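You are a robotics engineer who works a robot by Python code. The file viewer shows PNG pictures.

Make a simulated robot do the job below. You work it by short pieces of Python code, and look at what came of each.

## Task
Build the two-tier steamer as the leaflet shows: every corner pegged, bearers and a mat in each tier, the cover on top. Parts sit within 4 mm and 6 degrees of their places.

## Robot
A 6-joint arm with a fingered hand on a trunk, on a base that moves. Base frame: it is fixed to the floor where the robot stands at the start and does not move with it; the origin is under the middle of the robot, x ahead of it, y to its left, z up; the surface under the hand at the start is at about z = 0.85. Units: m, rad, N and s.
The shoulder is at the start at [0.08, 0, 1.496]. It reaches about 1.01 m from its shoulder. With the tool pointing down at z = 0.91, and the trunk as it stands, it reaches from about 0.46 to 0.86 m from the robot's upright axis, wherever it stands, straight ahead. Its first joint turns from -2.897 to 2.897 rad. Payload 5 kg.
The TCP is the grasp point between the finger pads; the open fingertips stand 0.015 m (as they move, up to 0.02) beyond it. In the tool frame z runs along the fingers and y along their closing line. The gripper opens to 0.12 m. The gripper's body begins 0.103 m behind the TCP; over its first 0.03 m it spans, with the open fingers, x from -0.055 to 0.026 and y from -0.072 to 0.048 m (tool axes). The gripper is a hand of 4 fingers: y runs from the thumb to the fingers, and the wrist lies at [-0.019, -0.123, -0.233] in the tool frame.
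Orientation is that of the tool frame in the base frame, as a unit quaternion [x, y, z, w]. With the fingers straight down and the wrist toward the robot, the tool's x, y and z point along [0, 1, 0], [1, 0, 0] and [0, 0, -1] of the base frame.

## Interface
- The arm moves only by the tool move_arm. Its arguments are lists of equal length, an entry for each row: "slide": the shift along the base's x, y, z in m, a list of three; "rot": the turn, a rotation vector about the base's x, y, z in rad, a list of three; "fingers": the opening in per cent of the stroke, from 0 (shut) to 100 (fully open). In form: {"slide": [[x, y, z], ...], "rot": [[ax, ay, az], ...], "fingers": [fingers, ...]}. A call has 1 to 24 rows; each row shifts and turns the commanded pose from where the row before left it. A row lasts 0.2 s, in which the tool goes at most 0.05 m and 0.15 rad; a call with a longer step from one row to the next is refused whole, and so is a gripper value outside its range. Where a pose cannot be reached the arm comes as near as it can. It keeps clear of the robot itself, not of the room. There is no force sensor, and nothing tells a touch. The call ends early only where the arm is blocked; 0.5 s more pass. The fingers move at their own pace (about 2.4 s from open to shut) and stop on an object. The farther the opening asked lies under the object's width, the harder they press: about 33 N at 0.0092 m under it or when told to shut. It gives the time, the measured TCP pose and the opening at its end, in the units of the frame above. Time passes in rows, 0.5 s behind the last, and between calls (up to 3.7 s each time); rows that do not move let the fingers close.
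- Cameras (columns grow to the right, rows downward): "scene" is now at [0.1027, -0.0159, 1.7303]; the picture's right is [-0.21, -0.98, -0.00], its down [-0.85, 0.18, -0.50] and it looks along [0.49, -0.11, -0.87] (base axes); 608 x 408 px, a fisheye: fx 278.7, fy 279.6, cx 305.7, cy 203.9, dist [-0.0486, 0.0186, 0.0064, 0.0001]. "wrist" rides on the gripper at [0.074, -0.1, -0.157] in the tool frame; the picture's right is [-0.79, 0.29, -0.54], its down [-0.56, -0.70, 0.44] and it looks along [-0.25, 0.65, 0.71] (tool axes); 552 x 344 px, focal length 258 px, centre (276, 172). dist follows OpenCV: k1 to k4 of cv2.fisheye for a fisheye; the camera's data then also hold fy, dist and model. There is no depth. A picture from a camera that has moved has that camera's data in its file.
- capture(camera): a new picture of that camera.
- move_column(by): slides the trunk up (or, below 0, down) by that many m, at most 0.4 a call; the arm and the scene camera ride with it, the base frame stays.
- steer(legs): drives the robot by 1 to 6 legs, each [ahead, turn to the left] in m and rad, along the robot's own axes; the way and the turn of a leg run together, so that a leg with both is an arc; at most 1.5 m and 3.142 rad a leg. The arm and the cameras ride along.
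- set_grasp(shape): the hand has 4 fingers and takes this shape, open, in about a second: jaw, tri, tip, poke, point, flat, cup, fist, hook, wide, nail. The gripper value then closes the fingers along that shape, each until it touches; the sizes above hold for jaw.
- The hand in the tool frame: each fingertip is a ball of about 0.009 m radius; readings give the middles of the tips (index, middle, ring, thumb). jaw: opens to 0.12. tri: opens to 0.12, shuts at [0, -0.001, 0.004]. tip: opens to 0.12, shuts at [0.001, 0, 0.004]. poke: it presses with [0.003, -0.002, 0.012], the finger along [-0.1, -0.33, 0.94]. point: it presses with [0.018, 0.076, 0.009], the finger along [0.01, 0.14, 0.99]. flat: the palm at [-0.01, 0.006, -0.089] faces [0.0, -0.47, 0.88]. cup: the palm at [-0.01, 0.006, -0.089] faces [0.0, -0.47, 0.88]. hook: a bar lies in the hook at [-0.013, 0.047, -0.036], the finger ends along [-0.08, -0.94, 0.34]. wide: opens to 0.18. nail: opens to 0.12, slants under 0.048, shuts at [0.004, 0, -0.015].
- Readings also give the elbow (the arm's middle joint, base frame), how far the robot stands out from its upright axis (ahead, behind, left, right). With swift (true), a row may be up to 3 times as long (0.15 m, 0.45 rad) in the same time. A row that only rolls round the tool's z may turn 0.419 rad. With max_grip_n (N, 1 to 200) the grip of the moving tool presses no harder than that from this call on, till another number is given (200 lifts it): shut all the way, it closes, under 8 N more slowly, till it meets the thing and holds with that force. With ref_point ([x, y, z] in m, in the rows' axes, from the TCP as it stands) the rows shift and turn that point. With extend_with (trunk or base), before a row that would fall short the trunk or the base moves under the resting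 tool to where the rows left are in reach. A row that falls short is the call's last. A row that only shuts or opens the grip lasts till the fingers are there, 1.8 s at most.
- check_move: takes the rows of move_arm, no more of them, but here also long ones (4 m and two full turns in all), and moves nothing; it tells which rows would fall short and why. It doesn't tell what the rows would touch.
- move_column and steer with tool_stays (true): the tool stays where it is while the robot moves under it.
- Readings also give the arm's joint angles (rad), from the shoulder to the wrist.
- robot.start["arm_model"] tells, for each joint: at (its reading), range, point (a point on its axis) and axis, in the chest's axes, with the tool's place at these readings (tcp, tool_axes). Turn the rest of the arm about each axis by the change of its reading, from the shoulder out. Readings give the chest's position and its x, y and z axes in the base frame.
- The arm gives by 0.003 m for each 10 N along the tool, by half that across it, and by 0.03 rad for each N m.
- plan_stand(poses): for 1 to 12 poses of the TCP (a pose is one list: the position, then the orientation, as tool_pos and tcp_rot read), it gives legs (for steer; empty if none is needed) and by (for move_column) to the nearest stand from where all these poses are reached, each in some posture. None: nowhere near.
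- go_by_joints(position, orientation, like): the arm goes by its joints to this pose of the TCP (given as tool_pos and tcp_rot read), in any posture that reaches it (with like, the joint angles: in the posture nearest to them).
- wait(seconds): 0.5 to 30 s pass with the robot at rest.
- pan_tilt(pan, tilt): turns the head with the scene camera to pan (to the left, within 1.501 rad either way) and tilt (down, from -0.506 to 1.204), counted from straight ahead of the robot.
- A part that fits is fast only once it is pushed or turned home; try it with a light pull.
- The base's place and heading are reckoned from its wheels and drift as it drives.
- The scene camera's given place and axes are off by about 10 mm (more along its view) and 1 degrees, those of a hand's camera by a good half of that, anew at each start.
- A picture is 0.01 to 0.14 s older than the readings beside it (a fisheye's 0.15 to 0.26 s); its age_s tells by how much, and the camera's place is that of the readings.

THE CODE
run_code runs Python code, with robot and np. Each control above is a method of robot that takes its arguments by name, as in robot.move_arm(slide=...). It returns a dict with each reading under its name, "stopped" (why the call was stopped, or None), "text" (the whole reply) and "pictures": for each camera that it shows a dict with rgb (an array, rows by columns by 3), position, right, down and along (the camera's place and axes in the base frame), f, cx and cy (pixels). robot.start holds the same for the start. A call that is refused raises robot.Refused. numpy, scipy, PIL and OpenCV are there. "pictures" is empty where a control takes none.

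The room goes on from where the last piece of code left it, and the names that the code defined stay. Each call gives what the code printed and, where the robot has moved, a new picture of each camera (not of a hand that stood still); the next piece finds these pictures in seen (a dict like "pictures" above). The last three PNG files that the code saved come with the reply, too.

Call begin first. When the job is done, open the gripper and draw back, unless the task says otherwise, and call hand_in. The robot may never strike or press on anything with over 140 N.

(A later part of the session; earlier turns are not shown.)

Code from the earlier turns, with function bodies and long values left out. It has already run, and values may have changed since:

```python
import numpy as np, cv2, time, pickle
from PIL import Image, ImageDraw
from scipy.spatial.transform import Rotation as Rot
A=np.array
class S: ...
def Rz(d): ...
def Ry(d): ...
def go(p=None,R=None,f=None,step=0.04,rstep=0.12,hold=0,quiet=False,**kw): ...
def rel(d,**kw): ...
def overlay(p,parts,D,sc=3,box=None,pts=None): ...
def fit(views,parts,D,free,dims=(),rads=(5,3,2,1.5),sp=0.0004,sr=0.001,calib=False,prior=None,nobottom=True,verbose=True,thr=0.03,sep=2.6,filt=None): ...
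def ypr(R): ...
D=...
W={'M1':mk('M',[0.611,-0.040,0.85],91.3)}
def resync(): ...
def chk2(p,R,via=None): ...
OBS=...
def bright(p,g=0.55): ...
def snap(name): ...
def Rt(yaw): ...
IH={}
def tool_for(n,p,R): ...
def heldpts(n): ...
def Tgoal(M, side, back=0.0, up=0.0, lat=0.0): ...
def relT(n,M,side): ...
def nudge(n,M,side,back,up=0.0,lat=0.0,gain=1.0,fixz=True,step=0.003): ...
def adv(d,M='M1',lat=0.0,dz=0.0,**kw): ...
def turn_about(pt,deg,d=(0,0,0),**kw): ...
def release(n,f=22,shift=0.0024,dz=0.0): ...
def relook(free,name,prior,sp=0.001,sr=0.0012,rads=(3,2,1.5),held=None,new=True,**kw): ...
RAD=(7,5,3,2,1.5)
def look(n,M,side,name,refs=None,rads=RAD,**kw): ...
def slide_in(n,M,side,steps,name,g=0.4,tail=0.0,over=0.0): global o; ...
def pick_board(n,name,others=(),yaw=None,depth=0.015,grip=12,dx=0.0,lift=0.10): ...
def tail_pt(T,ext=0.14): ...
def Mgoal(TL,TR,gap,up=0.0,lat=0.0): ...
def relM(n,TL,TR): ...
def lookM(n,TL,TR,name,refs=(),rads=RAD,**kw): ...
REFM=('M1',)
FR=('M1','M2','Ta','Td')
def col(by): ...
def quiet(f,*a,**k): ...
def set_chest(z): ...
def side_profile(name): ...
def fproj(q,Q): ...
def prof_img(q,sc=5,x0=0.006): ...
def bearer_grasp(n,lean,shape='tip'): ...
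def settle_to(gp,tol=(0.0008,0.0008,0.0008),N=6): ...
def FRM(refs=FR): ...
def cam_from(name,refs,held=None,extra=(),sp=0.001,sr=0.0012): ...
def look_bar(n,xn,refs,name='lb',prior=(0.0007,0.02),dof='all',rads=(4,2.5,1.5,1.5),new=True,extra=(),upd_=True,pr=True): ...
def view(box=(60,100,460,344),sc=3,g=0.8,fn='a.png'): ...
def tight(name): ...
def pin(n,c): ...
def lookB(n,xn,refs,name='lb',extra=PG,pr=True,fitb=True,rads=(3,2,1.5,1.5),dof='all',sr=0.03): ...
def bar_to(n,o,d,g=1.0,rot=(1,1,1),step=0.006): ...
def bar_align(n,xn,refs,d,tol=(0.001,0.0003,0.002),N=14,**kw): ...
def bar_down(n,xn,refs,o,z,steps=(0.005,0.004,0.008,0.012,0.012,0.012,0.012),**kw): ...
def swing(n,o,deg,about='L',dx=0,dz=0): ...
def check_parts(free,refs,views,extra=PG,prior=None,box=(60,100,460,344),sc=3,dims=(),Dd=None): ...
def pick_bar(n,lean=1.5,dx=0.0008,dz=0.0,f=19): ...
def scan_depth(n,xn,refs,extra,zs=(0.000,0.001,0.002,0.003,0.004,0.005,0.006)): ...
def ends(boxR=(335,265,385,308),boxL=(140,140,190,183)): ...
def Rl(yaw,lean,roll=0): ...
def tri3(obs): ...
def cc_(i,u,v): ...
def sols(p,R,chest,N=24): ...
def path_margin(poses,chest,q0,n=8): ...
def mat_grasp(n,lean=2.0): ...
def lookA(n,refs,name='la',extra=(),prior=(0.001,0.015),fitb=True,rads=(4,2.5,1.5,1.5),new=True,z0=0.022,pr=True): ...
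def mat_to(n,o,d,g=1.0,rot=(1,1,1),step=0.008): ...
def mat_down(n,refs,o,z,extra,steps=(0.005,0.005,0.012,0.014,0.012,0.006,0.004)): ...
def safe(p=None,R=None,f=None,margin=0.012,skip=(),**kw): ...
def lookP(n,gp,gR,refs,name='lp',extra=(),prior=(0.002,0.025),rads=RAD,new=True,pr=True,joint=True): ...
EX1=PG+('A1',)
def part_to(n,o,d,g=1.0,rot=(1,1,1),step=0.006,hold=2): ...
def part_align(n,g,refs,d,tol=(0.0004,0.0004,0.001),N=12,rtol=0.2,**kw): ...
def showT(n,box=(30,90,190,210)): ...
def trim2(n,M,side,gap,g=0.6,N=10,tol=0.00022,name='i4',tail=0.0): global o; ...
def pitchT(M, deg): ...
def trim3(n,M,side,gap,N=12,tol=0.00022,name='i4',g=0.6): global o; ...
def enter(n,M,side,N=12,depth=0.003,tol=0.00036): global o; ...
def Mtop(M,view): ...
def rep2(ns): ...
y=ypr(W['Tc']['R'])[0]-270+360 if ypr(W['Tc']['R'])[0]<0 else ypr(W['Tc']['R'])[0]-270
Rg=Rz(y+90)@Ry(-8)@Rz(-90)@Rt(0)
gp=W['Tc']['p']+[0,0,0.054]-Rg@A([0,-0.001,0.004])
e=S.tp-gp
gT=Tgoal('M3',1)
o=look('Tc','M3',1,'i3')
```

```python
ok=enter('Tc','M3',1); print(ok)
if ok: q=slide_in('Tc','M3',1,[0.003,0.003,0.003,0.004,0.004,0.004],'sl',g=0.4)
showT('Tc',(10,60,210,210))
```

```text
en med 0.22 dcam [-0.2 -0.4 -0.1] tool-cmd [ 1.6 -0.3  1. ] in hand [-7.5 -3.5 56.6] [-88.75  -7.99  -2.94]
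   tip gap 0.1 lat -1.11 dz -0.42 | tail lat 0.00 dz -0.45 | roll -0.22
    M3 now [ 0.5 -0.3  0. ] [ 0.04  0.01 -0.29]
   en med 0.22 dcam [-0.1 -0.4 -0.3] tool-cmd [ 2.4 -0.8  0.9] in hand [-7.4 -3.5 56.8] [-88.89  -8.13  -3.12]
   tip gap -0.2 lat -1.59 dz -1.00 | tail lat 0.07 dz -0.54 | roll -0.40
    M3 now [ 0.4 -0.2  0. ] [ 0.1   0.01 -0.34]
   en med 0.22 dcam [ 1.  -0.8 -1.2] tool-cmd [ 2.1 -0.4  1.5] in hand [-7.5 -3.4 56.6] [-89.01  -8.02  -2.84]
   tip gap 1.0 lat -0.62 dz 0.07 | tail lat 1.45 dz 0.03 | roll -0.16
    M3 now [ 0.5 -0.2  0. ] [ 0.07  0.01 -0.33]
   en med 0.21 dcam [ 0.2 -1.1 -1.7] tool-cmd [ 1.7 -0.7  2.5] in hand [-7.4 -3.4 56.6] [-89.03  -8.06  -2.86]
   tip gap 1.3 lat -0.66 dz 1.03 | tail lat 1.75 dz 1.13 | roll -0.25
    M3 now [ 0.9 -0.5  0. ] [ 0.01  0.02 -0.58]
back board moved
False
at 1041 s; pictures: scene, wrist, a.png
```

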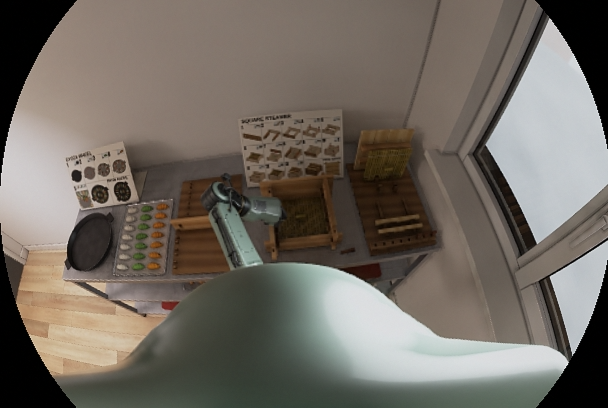

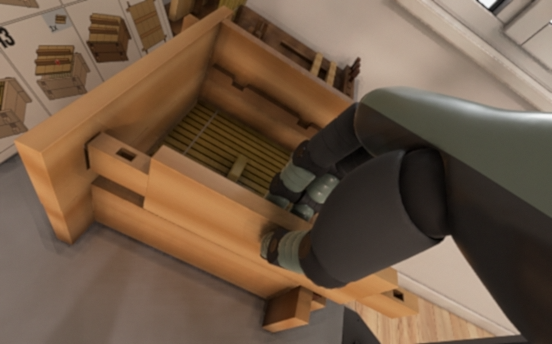

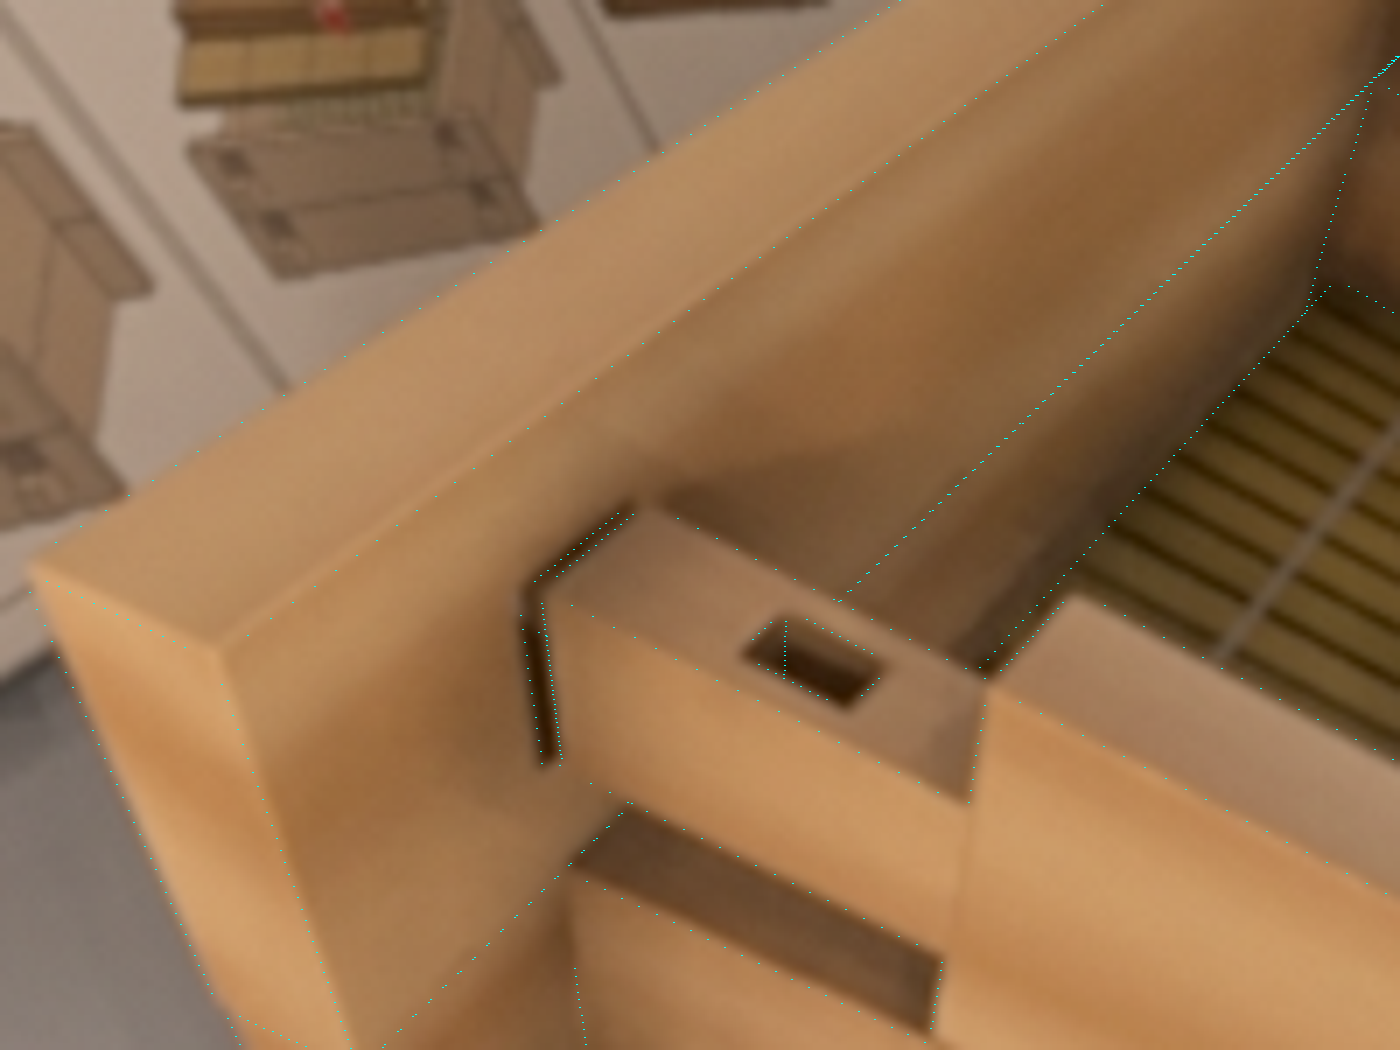

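```python
def enter(n,M,side,N=14,depth=0.003,tol=0.00033):
    global o
    m0=quiet(Mtop,M,fit.ps[0])
    for k in range(N):
        if o['gap']<-depth: return True
        if o['dz']>0.0002 and o['gap']>-0.0003: col(-(o['dz']+0.0005))
        else:
            le=o['lat']-0.5*min(o['dz'],0); ok=abs(le)<tol
            if o['gap']<-0.0003: d=0.0018 if (abs(le)<0.0005 or o['gap']<-0.0015) else 0
            elif ok: d=0.0014 if o['gap']<0.0018 else min(o['gap']-0.0007,0.002)
            else: d=0
            adv(d,M,lat=-np.clip(0.6*le,-0.0007,0.0007) if abs(le)>0.00015 else 0)
        o=look(n,M,side,'en'); m2=Mtop(M,fit.ps[0])
        if np.linalg.norm(m2['p']-m0['p'])>0.001 or abs(ypr(m2['R'])[0]-ypr(m0['R'])[0])>0.4: print('back board moved'); return False
    return o['gap']<-depth
o=look('Tc','M3',1,'en')
ok=enter('Tc','M3',1); print(ok)
showT('Tc',(10,60,210,210))
```

```text
en med 0.21 dcam [ 0.2 -1.1 -1.7] tool-cmd [ 1.7 -0.7  2.6] in hand [-7.4 -3.4 56.6] [-89.03  -8.04  -2.86]
   tip gap 1.3 lat -0.64 dz 1.10 | tail lat 1.78 dz 1.13 | roll -0.25
   en med 0.22 dcam [ 1.4  0.  -1.2] tool-cmd [ 1.3 -0.7  2.5] in hand [-7.3 -3.4 56.5] [-88.99  -8.    -2.93]
   tip gap 1.7 lat -0.46 dz -0.32 | tail lat 1.60 dz -0.60 | roll -0.23
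    M3 now [ 0.2 -0.2  0. ] 0.03
   en med 0.20 dcam [ 0.2  0.3 -1.6] tool-cmd [ 1.2 -0.9  2.7] in hand [-7.4 -3.5 56.6] [-88.97  -7.96  -3.02]
   tip gap 0.5 lat -0.47 dz -0.26 | tail lat 1.51 dz -0.48 | roll -0.37
    M3 now [ 0.1 -0.1  0. ] 0.06
   en med 0.20 dcam [ 0.5 -0.3 -0.6] tool-cmd [ 1.3 -0.1  2.7] in hand [-7.4 -3.1 56.6] [-89.05  -8.03  -2.6 ]
   tip gap 0.2 lat 0.11 dz -0.31 | tail lat 2.52 dz -0.34 | roll 0.06
    M3 now [ 0.1 -0.2  0. ] 0.06
   en med 0.22 dcam [ 0.4  0.  -0.8] tool-cmd [0.9 0.  2.6] in hand [-7.4 -3.4 56.5] [-89.    -7.93  -2.83]
   tip gap -0.6 lat 0.38 dz -0.32 | tail lat 2.57 dz -0.45 | roll -0.11
    M3 now [ 0.3 -0.5  0. ] -0.13
   en med 0.21 dcam [ 1.1 -0.1 -1. ] tool-cmd [ 1.  -0.4  2.7] in hand [-7.4 -3.6 56.7] [-89.05  -8.07  -3.19]
   tip gap -0.8 lat -0.40 dz -0.59 | tail lat 1.99 dz -0.25 | roll -0.58
    M3 now [ 0.3 -0.6  0. ] -0.1
   en med 0.22 dcam [ 0.3  0.  -1.3] tool-cmd [ 0.8 -0.6  2.6] in hand [-7.4 -3.6 56.6] [-89.    -8.04  -3.13]
   tip gap -2.5 lat -0.52 dz -0.52 | tail lat 1.60 dz -0.44 | roll -0.47
    M3 now [ 0.3 -0.5  0. ] -0.08
   en med 0.22 dcam [-0.4 -0.8 -0.5] tool-cmd [ 1.3 -1.1  3.1] in hand [-7.5 -3.2 56.7] [-88.6   -7.95  -2.82]
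   tip gap -4.5 lat -0.02 dz -0.19 | tail lat 0.21 dz -0.05 | roll -0.09
    M3 now [ 0.1 -0.1  0. ] 0.02
True
at 1044 s; pictures: scene, wrist, a.png
```

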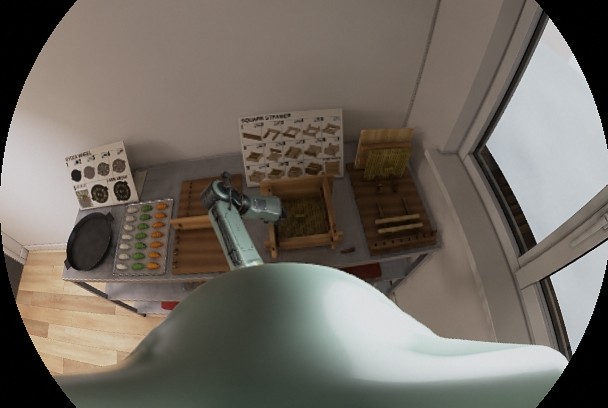

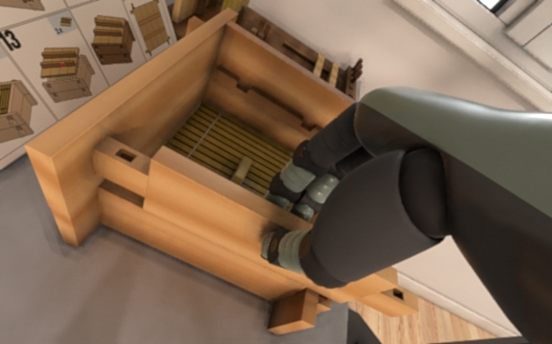

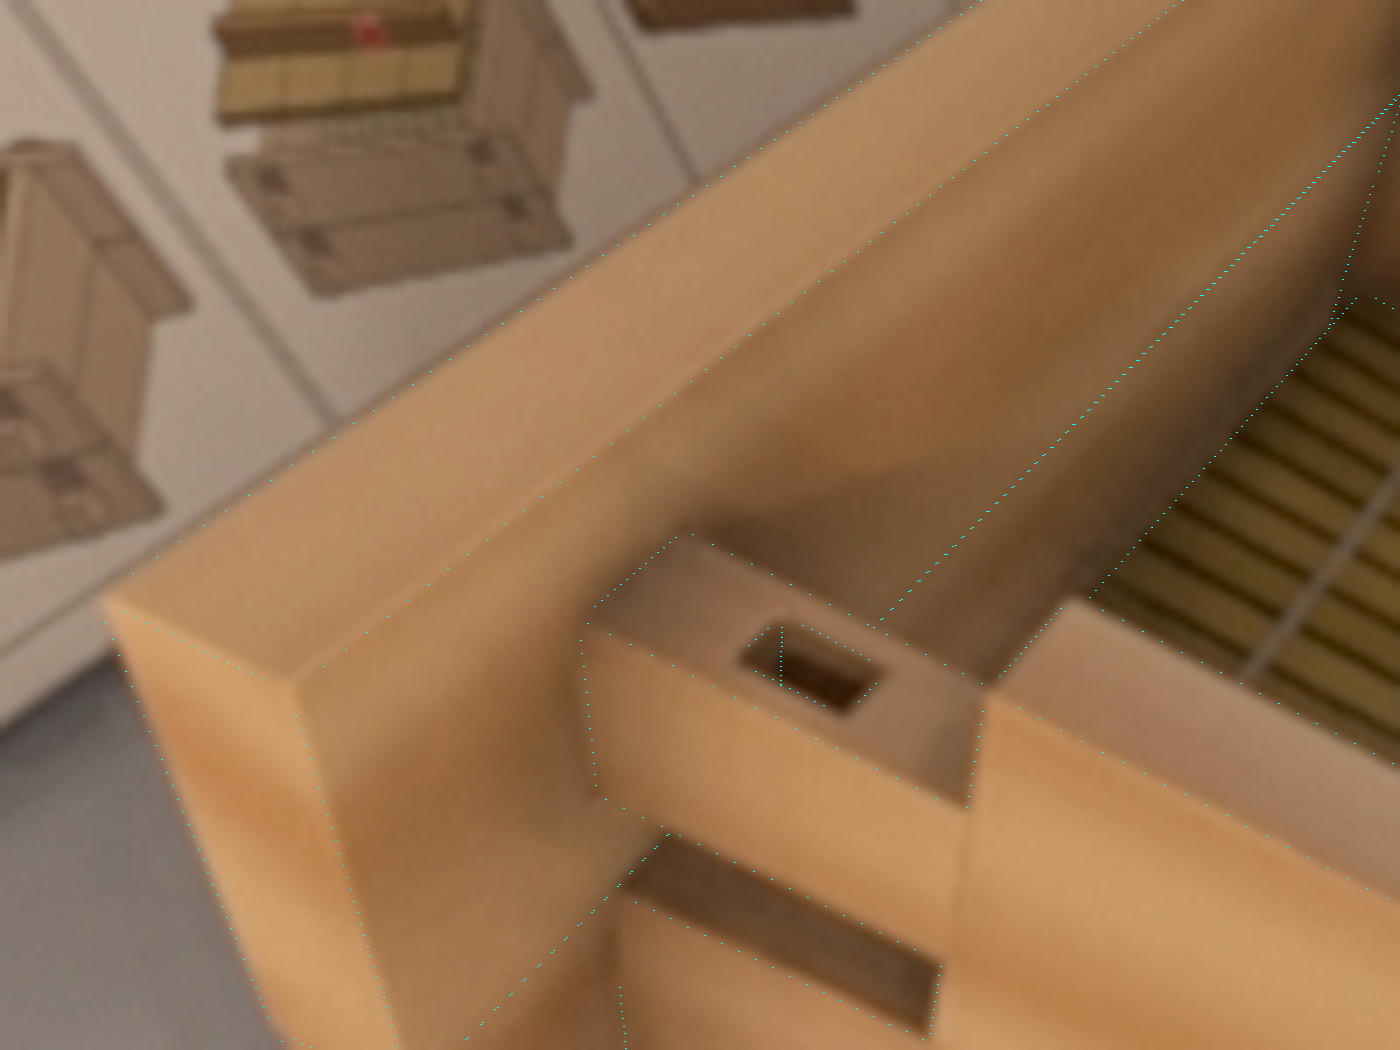

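```python
def slide2(n,M,side,step=0.004,g=0.4,tail=0.0,over=0.0001,N=20):
    global o
    m0=quiet(Mtop,M,fit.ps[0])
    for i in range(N):
        rem=o['gap']+0.042+over
        if rem<0.0003: return True
        if o['dz']>0.0003: col(-(o['dz']+0.0004)); o=look(n,M,side,'sl'); continue
        m=W[M]; Rm=Rz(ypr(m['R'])[0]); mort=m['p']+Rm@A([side*0.105,0,0.035]); ang=np.degrees((o['tlat']-tail-o['lat'])/0.28)
        s_=np.clip(-(o['gap']+0.007)/0.28,0,1); latm=(o['lat']*(1-s_)+o['tlat']*s_)-0.5*min(o['dz'],0)
        dd=min(step,rem if rem<0.0015 else max(0.0012,rem-0.0012))
        turn_about(mort,np.clip(g*ang,-0.25,0.25) if abs(ang)>0.15 else 0,Rm@A([-g*latm,-dd,0]),step=0.002)
        o=look(n,M,side,'sl'); m2=Mtop(M,fit.ps[0])
        if np.linalg.norm(m2['p']-m0['p'])>0.001 or abs(ypr(m2['R'])[0]-ypr(m0['R'])[0])>0.45: print('back board moved'); return False
print(slide2('Tc','M3',1,step=0.0035)); showT('Tc',(40,60,240,230))
```

```text
sl med 0.22 dcam [ 0.3 -0.4 -1.1] tool-cmd [ 0.6 -0.6  2.7] in hand [-7.6 -3.3 56.7] [-88.77  -8.01  -2.93]
   tip gap -7.2 lat -0.09 dz -0.61 | tail lat 1.21 dz -0.24 | roll -0.19
    M3 now [ 0.2 -0.5  0. ] -0.13
   sl med 0.19 dcam [ 0.8 -1.2 -1.2] tool-cmd [1.6 0.3 2.8] in hand [-7.6 -3.1 56.6] [-88.96  -7.97  -2.71]
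   tip gap -11.8 lat -0.07 dz -0.21 | tail lat 2.14 dz -0.33 | roll -0.07
    M3 now [ 0.3 -0.5  0. ] -0.1
   sl med 0.20 dcam [ 0.5 -0.1 -0.9] tool-cmd [1.1 0.3 2.5] in hand [-7.7 -3.4 56.6] [-88.84  -8.06  -3.12]
   tip gap -14.8 lat -0.14 dz -0.60 | tail lat 1.42 dz -0.49 | roll -0.46
    M3 now [-0.  -0.1  0. ] -0.02
   sl med 0.21 dcam [-0.1 -0.7 -1. ] tool-cmd [ 0.7 -0.6  2.6] in hand [-7.7 -3.5 56.6] [-88.37  -7.93  -3.27]
   tip gap -17.8 lat -0.14 dz -0.47 | tail lat -0.95 dz -0.48 | roll -0.52
    M3 now [ 0.1 -0.4  0. ] -0.05
   sl med 0.18 dcam [ 0.1 -0.2 -0.8] tool-cmd [0.4 0.2 2.3] in hand [-8.1 -3.6 56.3] [-88.86  -8.02  -3.28]
   tip gap -20.6 lat -0.34 dz -0.49 | tail lat 1.02 dz -0.61 | roll -0.52
    M3 now [ 0.1 -0.3  0. ] -0.06
   sl med 0.18 dcam [ 0.7 -0.2 -1.2] tool-cmd [1.7 0.3 2.6] in hand [-8.1 -4.2 56.7] [-89.    -8.15  -4.07]
   tip gap -25.5 lat -0.81 dz -1.15 | tail lat 1.33 dz -0.26 | roll -1.33
    M3 now [ 0.1 -0.2  0. ] -0.03
   sl med 0.16 dcam [ 0.4 -0.3 -1.7] tool-cmd [2.2 0.3 2.5] in hand [-7.9 -4.  56.4] [-89.15  -8.    -3.54]
   tip gap -29.6 lat -0.30 dz -0.21 | tail lat 0.32 dz -0.64 | roll -0.76
    M3 now [ 0.  -0.3  0. ] -0.07
   sl med 0.17 dcam [-0.6 -0.2 -1.9] tool-cmd [1.1 0.3 2.4] in hand [-7.9 -3.7 56.2] [-89.02  -7.93  -3.37]
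   tip gap -31.9 lat 0.01 dz -0.07 | tail lat -0.00 dz -0.74 | roll -0.53
    M3 now [ 0.  -0.2  0. ] -0.03
   sl med 0.18 dcam [ 0.1 -0.9 -1.3] tool-cmd [ 0.7 -0.3  2.7] in hand [-7.9 -4.1 56.4] [-88.97  -7.9   -3.82]
   tip gap -35.0 lat -0.30 dz 0.06 | tail lat -0.60 dz -0.70 | roll -1.06
    M3 now [ 0.  -0.3  0. ] -0.07
   sl med 0.17 dcam [ 1.1 -0.4 -1.2] tool-cmd [1.  0.4 3.3] in hand [-8.3 -4.3 56.4] [-89.33  -8.3   -3.93]
   tip gap -38.8 lat -0.26 dz -0.22 | tail lat 1.20 dz 0.62 | roll -1.23
    M3 now [ 0.1 -0.3  0. ] -0.05
   sl med 0.18 dcam [-0.1 -0.3 -1.1] tool-cmd [1.2 0.3 2.8] in hand [-7.9 -4.4 56.5] [-89.17  -8.05  -4.08]
   tip gap -41.3 lat -0.34 dz -0.17 | tail lat 0.41 dz -0.48 | roll -1.37
    M3 now [ 0.2 -0.4  0. ] -0.03
   sl med 0.18 dcam [ 0.5 -0.6 -1.4] tool-cmd [1.4 0.3 2.7] in hand [-8.4 -4.2 56.3] [-88.93  -7.85  -3.92]
   tip gap -41.7 lat 0.18 dz 0.36 | tail lat -0.15 dz -0.88 | roll -1.18
    M3 now [ 0.2 -0.4  0. ] -0.02
   sl med 0.17 dcam [ 0.6 -0.6 -1.3] tool-cmd [1.5 0.3 3.4] in hand [-8.3 -4.1 56.4] [-89.02  -8.09  -3.84]
   tip gap -42.1 lat -0.09 dz -0.32 | tail lat 0.03 dz -0.45 | roll -1.12
True
at 1055 s; pictures: scene, wrist, a.png
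```

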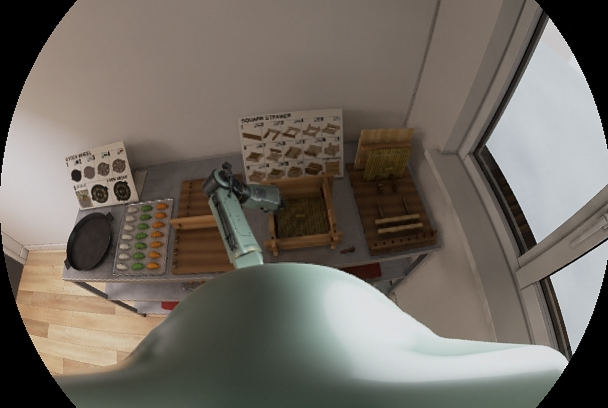

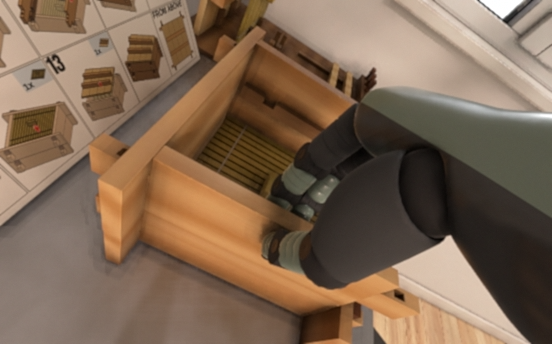

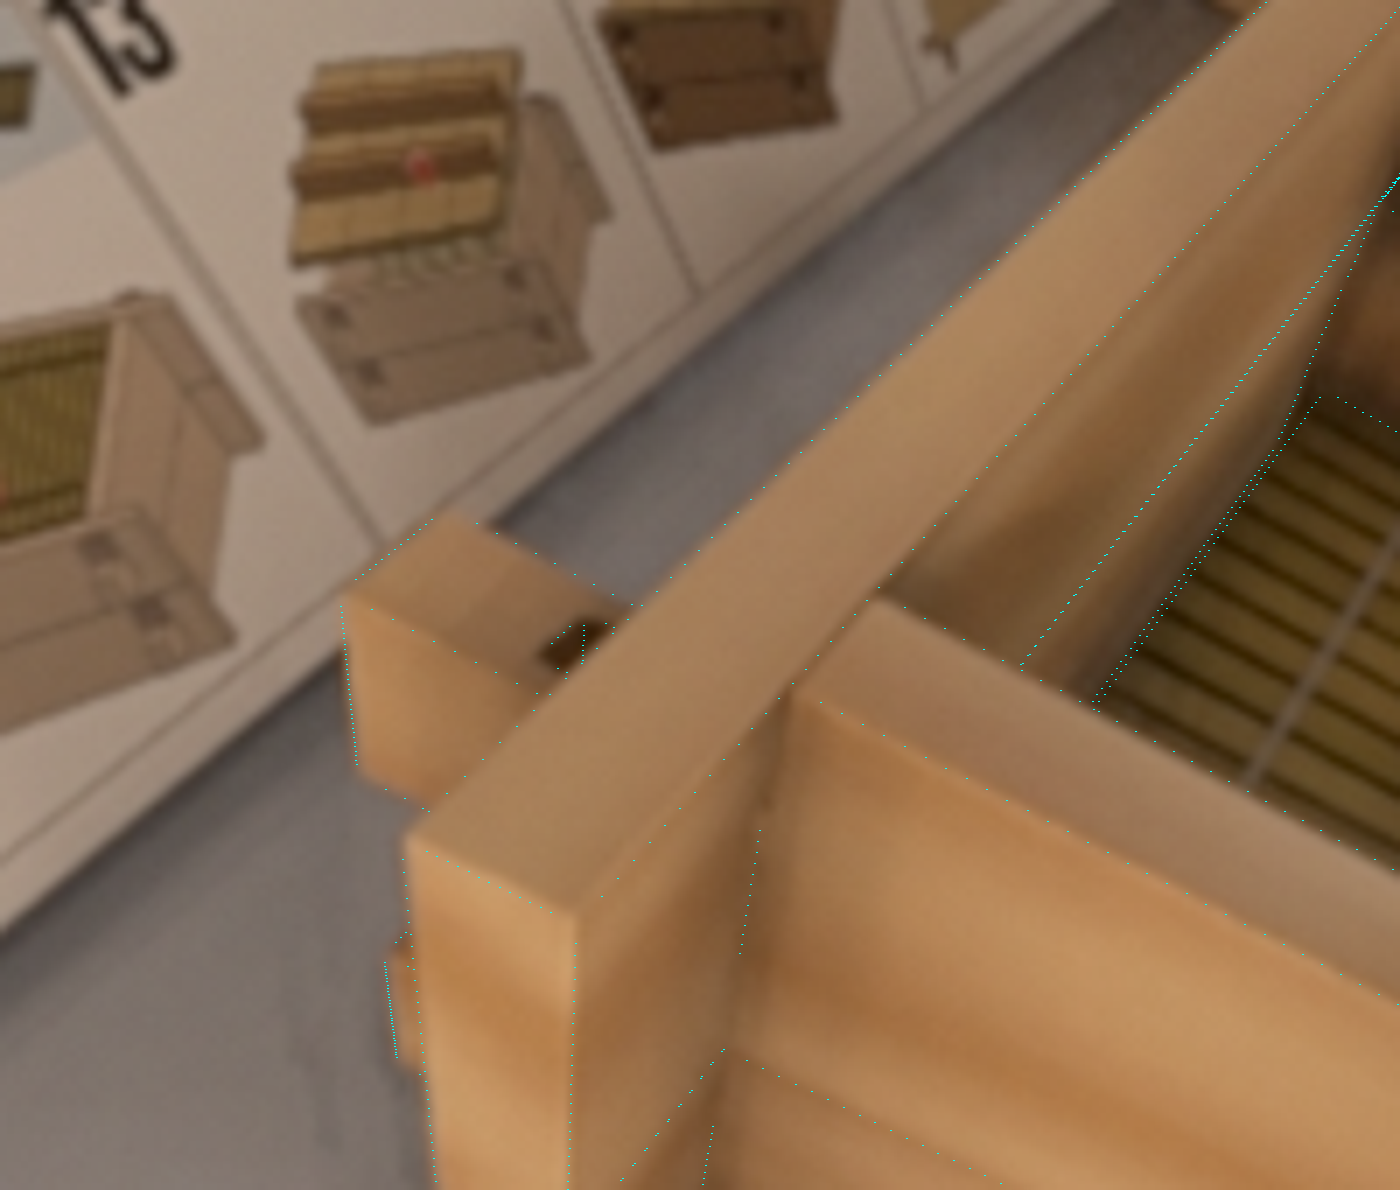

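```python
def upright(n,M,side,tail,N=6):
    global o
    for k in range(N):
        te=o['tlat']-0.5*min(o['tdz'],0)-tail
        if abs(o['roll'])<0.35 and abs(te)<0.0003: return True
        m=W[M]; Rm=Rz(ypr(m['R'])[0]); mort=m['p']+Rm@A([side*0.105,0,0.035]); ang=np.degrees(te/0.245)
        dR=Rot.from_rotvec(Rm@A([0,-np.radians(o['roll'])*0.7,0])).as_matrix()@Rz(0.6*ang); le=o['lat']-0.5*min(o['dz'],0)
        go(S.cp+mort+dR@(S.tp-mort)-S.tp+Rm@A([-0.3*le,-0.4*(o['gap']+0.042),0]),dR@S.cR,step=0.002,rstep=0.008,hold=1,quiet=True); o=look(n,M,side,'up')
    return False
print(upright('Tc','M3',1,-0.0003)); print(S.ft[[0,1,3]].ravel())
```

```text
up med 0.18 dcam [ 0.  -0.4 -0.8] tool-cmd [1.4 0.7 3.3] in hand [-8.4 -4.1 56.2] [-88.88  -7.82  -3.85]
   tip gap -41.6 lat 0.57 dz 0.43 | tail lat 0.03 dz -1.06 | roll -0.56
   up med 0.15 dcam [-0.  -0.3 -0.6] tool-cmd [1.3 1.  3.2] in hand [-8.2 -4.5 56.2] [-89.43  -8.02  -4.14]
   tip gap -42.0 lat 0.28 dz -0.16 | tail lat 0.26 dz -0.73 | roll -0.39
   up med 0.16 dcam [-0.1 -0.3 -0.6] tool-cmd [1.2 1.2 3.2] in hand [-8.2 -4.5 56.2] [-89.42  -7.99  -4.15]
   tip gap -41.9 lat 0.36 dz 0.00 | tail lat 0.19 dz -0.75 | roll -0.39
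   up med 0.17 dcam [-0.4 -0.8 -0.9] tool-cmd [1.3 1.5 3.1] in hand [-8.2 -4.8 56.2] [-89.45  -8.11  -4.51]
   tip gap -42.2 lat 0.24 dz -0.36 | tail lat 0.28 dz -0.72 | roll -0.32
   up med 0.18 dcam [-0.4 -0.7 -0.8] tool-cmd [1.2 1.6 3.2] in hand [-7.9 -5.  56.3] [-89.54  -8.36  -4.65]
   tip gap -42.4 lat -0.17 dz -0.84 | tail lat 0.36 dz -0.16 | roll -0.47
   up med 0.17 dcam [-0.3 -0.7 -1.1] tool-cmd [1.3 1.5 3.3] in hand [-8.  -5.5 56.3] [-89.9   -8.27  -5.11]
   tip gap -42.1 lat -0.02 dz -0.42 | tail lat -0.16 dz -0.49 | roll -0.56
False
[ 0.0107  0.0115  0.0064 -0.012   0.0118  0.0057  0.0005 -0.0162  0.0036]
at 1058 s; pictures: scene, wrist
```

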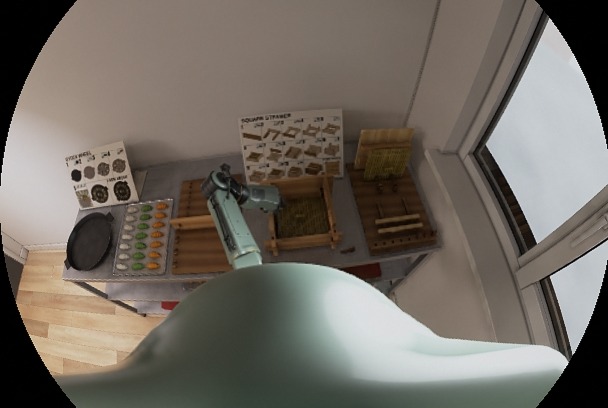

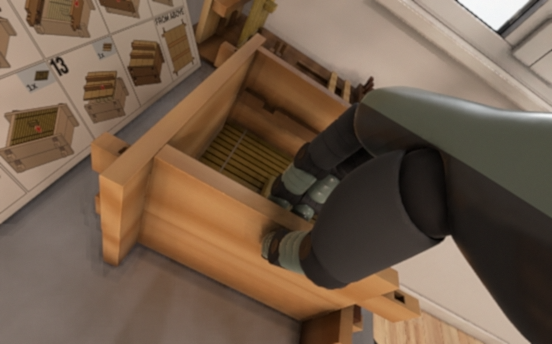

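```python
release('Tc',f=22,shift=0.001)
rel([0,0,0.02],step=0.007,quiet=True)
safe(S.cp+[0.0,0,0.02],Rl(-60,8),hold=1,quiet=True,skip=('TL','M3'),margin=0.002)
gp,gR=Tgoal('M3',1); W['Tc']['p']=gp; W['Tc']['R']=gR
OBS['TL2']=A([[0.364,0.04,0.85],[0.65,0.072,0.992]])
safe(A([0.50,0.04,1.05]),Rt(-25),hold=1,quiet=True,margin=0.0)
VW=[([0.47,0.0,1.06],Rt(-30)),([0.40,-0.02,1.06],Rt(0)),([0.38,-0.10,1.06],Rt(0)),([0.40,-0.16,1.05],Rt(-30)),([0.55,-0.05,1.06],Rt(0))]
ps=check_parts({'M3':'xyr','Tb':'xyr','Tc':'xyr'},FR,VW,extra=EX1,box=(0,60,460,344))
rep2(['M3','Tb','Tc']); relT('Tb','M3',-1); relT('Tc','M3',1)
print(np.linalg.norm(tail_pt('Tc')-tail_pt('Tb')),np.linalg.norm(tail_pt('Td')-tail_pt('Ta')))
```

```text
t 1059.7 p [0.5088 0.0605 0.9778] err mm [3.1 0.3 3.7] rot err deg [-0.17 -0.03 -0.01] w 0.0264
   (aim offset [3.1 1.5 5.7] mm, no stop)
fit: n 3409 med|e| 0.22 px inl 0.84
   M1 p [614.9 -40.8 850.7] ypr [91.59  0.    0.  ] sd [0. 0. 0.] [0. 0. 0.] n 244
   M2 p [405.4 -46.8 850.7] ypr [91.48  0.    0.  ] sd [0. 0. 0.] [0. 0. 0.] n 423
   Ta p [ 512.8 -148.8  850.7] ypr [1.57 0.   0.  ] sd [0. 0. 0.] [0. 0. 0.] n 154
   Td p [507.3  61.4 850.7] ypr [-178.49    0.      0.  ] sd [0. 0. 0.] [0. 0. 0.] n 132
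   M3 p [615.1 -40.2 920.7] ypr [91.75  0.    0.  ] sd [0.2 0.2 0. ] [0.   0.   0.14] n 759
   Tb p [ 513.  -148.8  920.7] ypr [1.78 0.   0.  ] sd [0.1 0.1 0. ] [0.   0.   0.07] n 620
   Tc p [507.3  62.  920.7] ypr [-178.24    0.      0.  ] sd [0.1 0.1 0. ] [0.   0.   0.04] n 1077
   M3 [105.14   0.67  70.  ] yaw 0.22
   Tb [   0.18 -105.16   70.  ] yaw 0.24
   Tc [  0.09 105.71  70.  ] yaw 0.23
   tip gap -41.6 lat -0.37 dz -0.00 | tail lat -0.49 dz -0.00 | roll 0.00
   tip gap -42.4 lat 0.47 dz -0.00 | tail lat 0.41 dz -0.00 | roll 0.00
0.2109007384204043 0.2104036293198416
at 1071 s; pictures: scene, wrist, a.png
```

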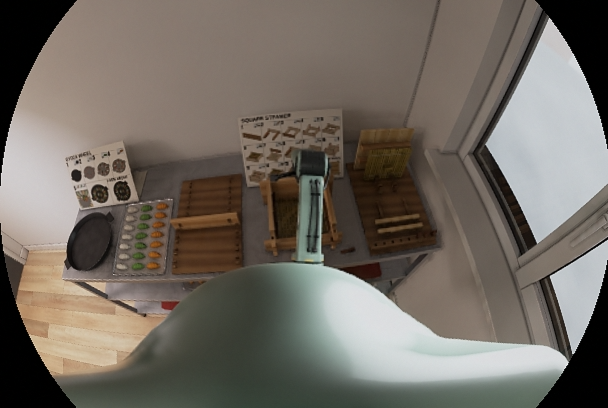

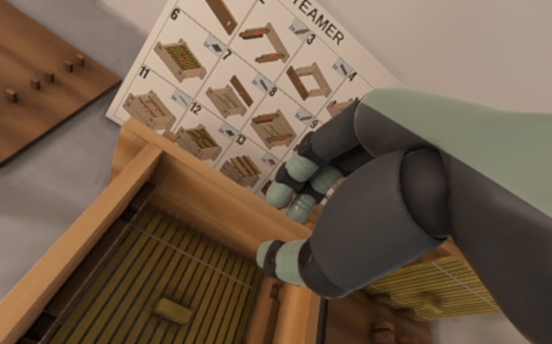

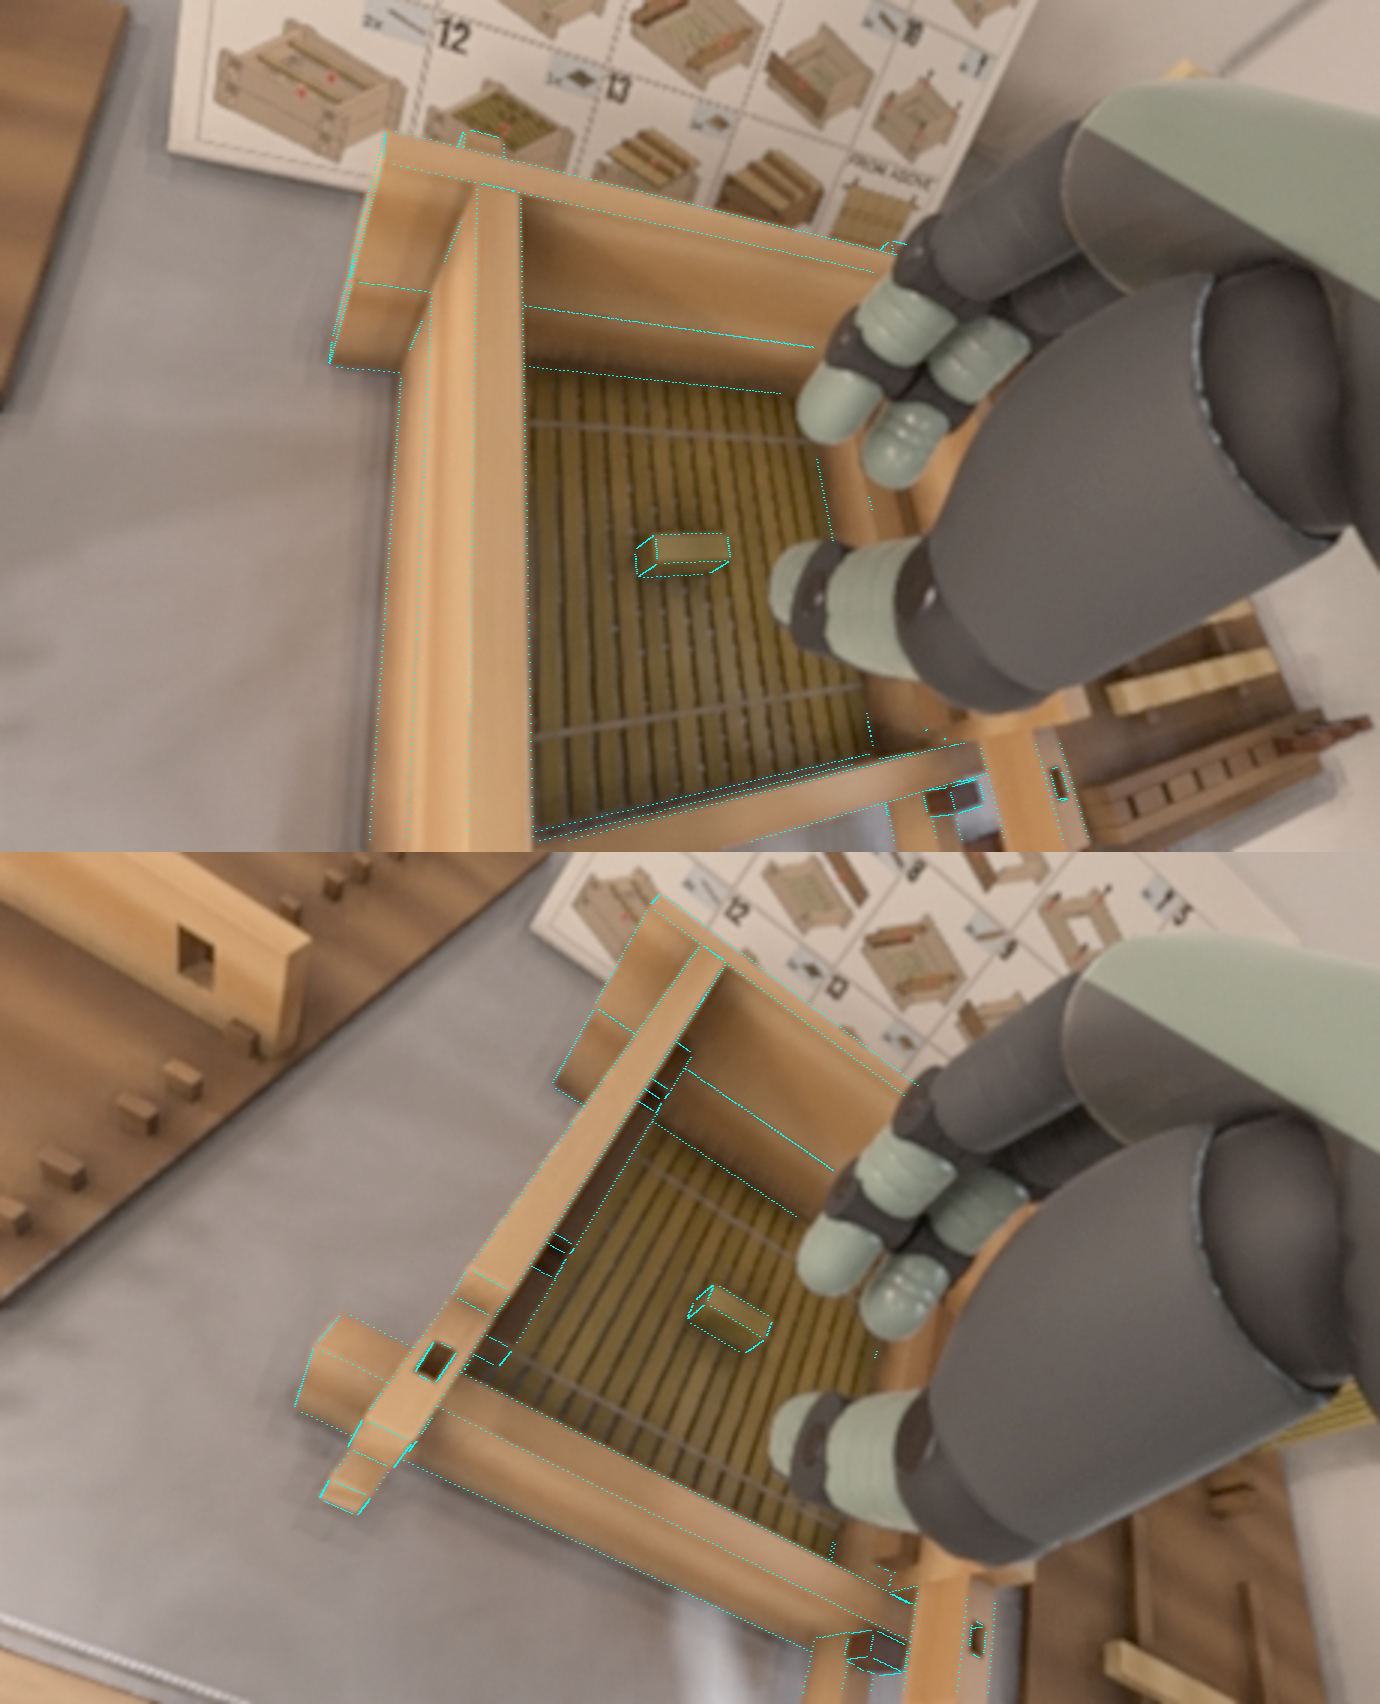

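```python
safe(A([0.52,0.22,1.07]),Rt(0),hold=1,quiet=True); set_chest(1.46); go(hold=2,quiet=True); col(-0.004); go(hold=2,quiet=True); resync()
q=pick_board('M4','pm4',others=(),lift=0.10); OBS.pop('lrack')
Image.fromarray(overlay(bright(q,0.8),{k:W[k] for k in ('M4',)},D,2,(0,0,552,344))).save('a.png')
```

```text
chest [-0.1195, 0.0007, 1.4607] elbow [0.134, 0.0822, 1.0981]
t 1075.6 p [0.5206 0.2195 1.0713] err mm [ 0.6 -0.5  1.3] rot err deg [ 0.   -0.24 -0.16] w 0.0264
fit: n 197 med|e| 0.21 px inl 0.76
   M4 p [519.1 336.6 861. ] ypr [91.31  0.    0.  ] sd [0.3 0.3 0. ] [0.   0.   0.09] n 197
t 1081.3 p [0.5216 0.3381 0.9192] err mm [ 1.   1.9 -0.8] rot err deg [ 0.05  0.16 -0.22] w 0.0254
t 1082.8 p [0.5216 0.3381 0.9196] err mm [ 1.   1.9 -0.4] rot err deg [ 0.05  0.   -0.14] w 0.0073
[ 0.0125  0.0119  0.0048 -0.0111  0.0122  0.0045 -0.0002 -0.0164  0.004 ]
fit: n 315 med|e| 0.15 px inl 0.86
   M4 p [520.7 335.9 862.3] ypr [91.02  0.23  0.77] sd [0.2 0.1 0.2] [0.16 0.21 0.11] n 315
   in hand [-1.8 -4.  57.4] [89.83  0.23  3.73]
t 1085.2 p [0.522  0.3357 1.0185] err mm [ 1.4 -0.5 -1.5] rot err deg [ 0.05  0.   -0.14] w 0.0072
fit: n 321 med|e| 0.12 px inl 0.86
   M4 p [521.7 333.9 960.7] ypr [89.36  0.3   0.55] sd [0.2 0.1 0.2] [0.16 0.2  0.11] n 321
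   in hand [-1.7 -4.1 57.7] [88.15  0.45  3.56]
at 1085 s; pictures: scene, wrist, a.png
```

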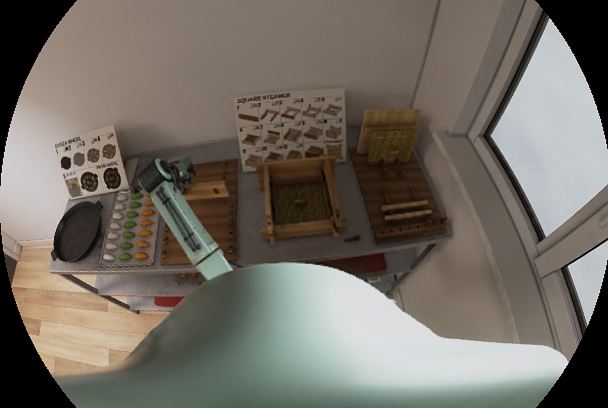

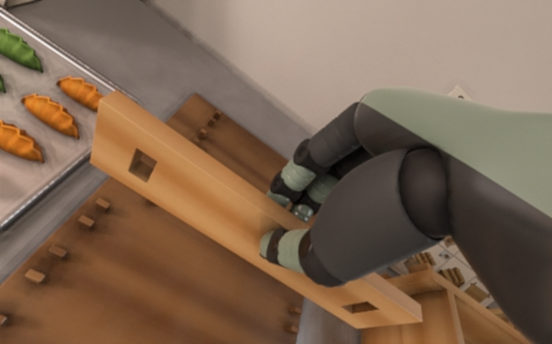

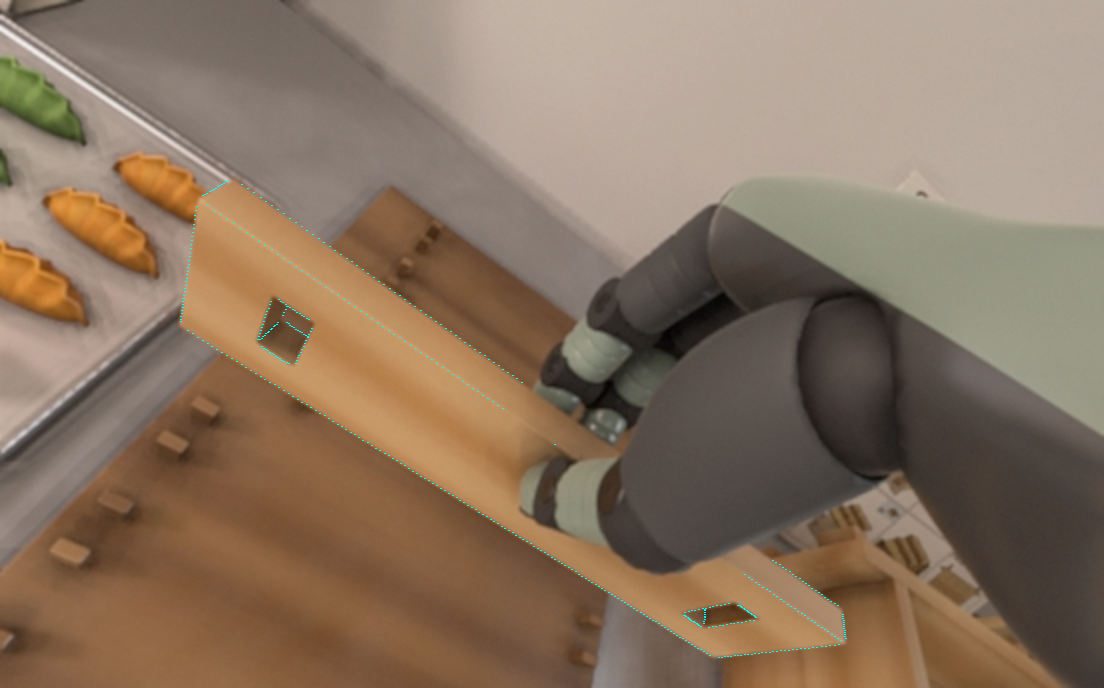

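```python
safe(A([0.40,0.30,1.03]),step=0.03,hold=1,quiet=True); set_chest(1.53); go(hold=2,quiet=True); col(-0.004); go(hold=2,quiet=True); resync()
gp,gR=Mgoal('Tc','Tb',0.022,up=0.02); tp,tR=tool_for('M4',gp,gR); print(tp)
safe(A([tp[0],0.24,1.02]),tR,step=0.03,quiet=True)
safe(tp,tR,step=0.03,hold=1,quiet=True,margin=0.008)
gp,gR=Mgoal('Tc','Tb',0.014,up=0.0); tp,tR=tool_for('M4',gp,gR)
safe(tp,tR,step=0.01,hold=2,margin=0.002)
REFM=('M3','M2','Ta','Td','M1')
def lookM(n,TL,TR,name,refs=None,rads=RAD,**kw):
    refs=REFM if refs is None else refs; snap(name); tight(name)
    relook({n:'all',TL:'',TR:'',**{r:'' for r in refs}},name,{n:(0.003,0.03)},held=n,nobottom=False,rads=rads,new=False,**kw); return relM(n,TL,TR)
o=lookM('M4','Tc','Tb','k0')
ALL2=FR+EX1+('M3','Tb','Tc','M4')
Image.fromarray(overlay(bright(fit.ps[0],0.8),{k:W[k] for k in ALL2},D,3,(20,30,480,344))).save('a.png')
```

```text
chest [-0.1185, 0.0003, 1.5302] elbow [0.0299, 0.0642, 1.1325]
t 1089.0 p [0.4016 0.2998 1.029 ] err mm [ 1.6 -0.2 -1. ] rot err deg [ 0.13 -0.08 -0.22] w 0.0076
[ 0.3416 -0.0471  0.9986]
Traceback (most recent call last):
  File "code199", line 4, in <module>
    safe(tp,tR,step=0.03,hold=1,quiet=True,margin=0.008)
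    ~~~~^^^^^^^^^^^^^^^^^^^^^^^^^^^^^^^^^^^^^^^^^^^^^^^^
  File "code167", line 5, in safe
    try: return _safe0(p,R,f,margin,skip,**kw)
                ~~~~~~^^^^^^^^^^^^^^^^^^^^^^^^
RuntimeError: too near TL2: 0.007 at t=0.50 going to [ 0.3416 -0.0471  0.9986]
at 1092 s; pictures: scene, wrist
```

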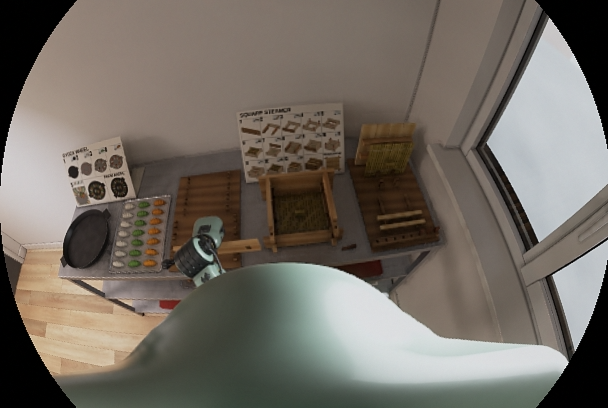

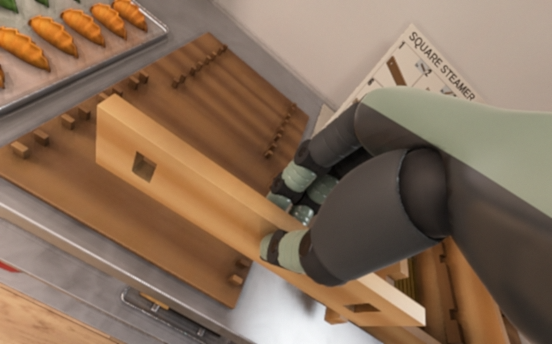

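```python
safe(A([tp[0],tp[1],1.02]),tR,step=0.03,hold=1,quiet=True,margin=0.008)
gp,gR=Mgoal('Tc','Tb',0.014,up=0.0); tp,tR=tool_for('M4',gp,gR)
safe(tp+[-0.004,0,0],tR,step=0.01,hold=2,margin=0.002)
REFM=('M3','M2','Ta','Td','M1')
def lookM(n,TL,TR,name,refs=None,rads=RAD,**kw):
    refs=REFM if refs is None else refs; snap(name); tight(name)
    relook({n:'all',TL:'',TR:'',**{r:'' for r in refs}},name,{n:(0.003,0.03)},held=n,nobottom=False,rads=rads,new=False,**kw); return relM(n,TL,TR)
o=lookM('M4','Tc','Tb','k0')
ALL2=FR+EX1+('M3','Tb','Tc','M4')
Image.fromarray(overlay(bright(fit.ps[0],0.8),{k:W[k] for k in ALL2},D,3,(20,30,480,344))).save('a.png')
```

```text
t 1096.5 p [ 0.3453 -0.0467  0.9796] err mm [-0.3  0.2  1. ] rot err deg [-0.13  0.15  0.39] w 0.0066
   k0 med 0.19 dcam [-1.4 -0.8 -1.6] tool-cmd [-1.5 -1.3 -1. ] in hand [-3.6 -0.7 57.9] [87.79  1.65 -1.23]
   L gap 19.1 lat -2.63 dz -1.29 | R gap 18.8 lat -1.77 dz 3.18 | roll -4.56
at 1097 s; pictures: scene, wrist, a.png
```

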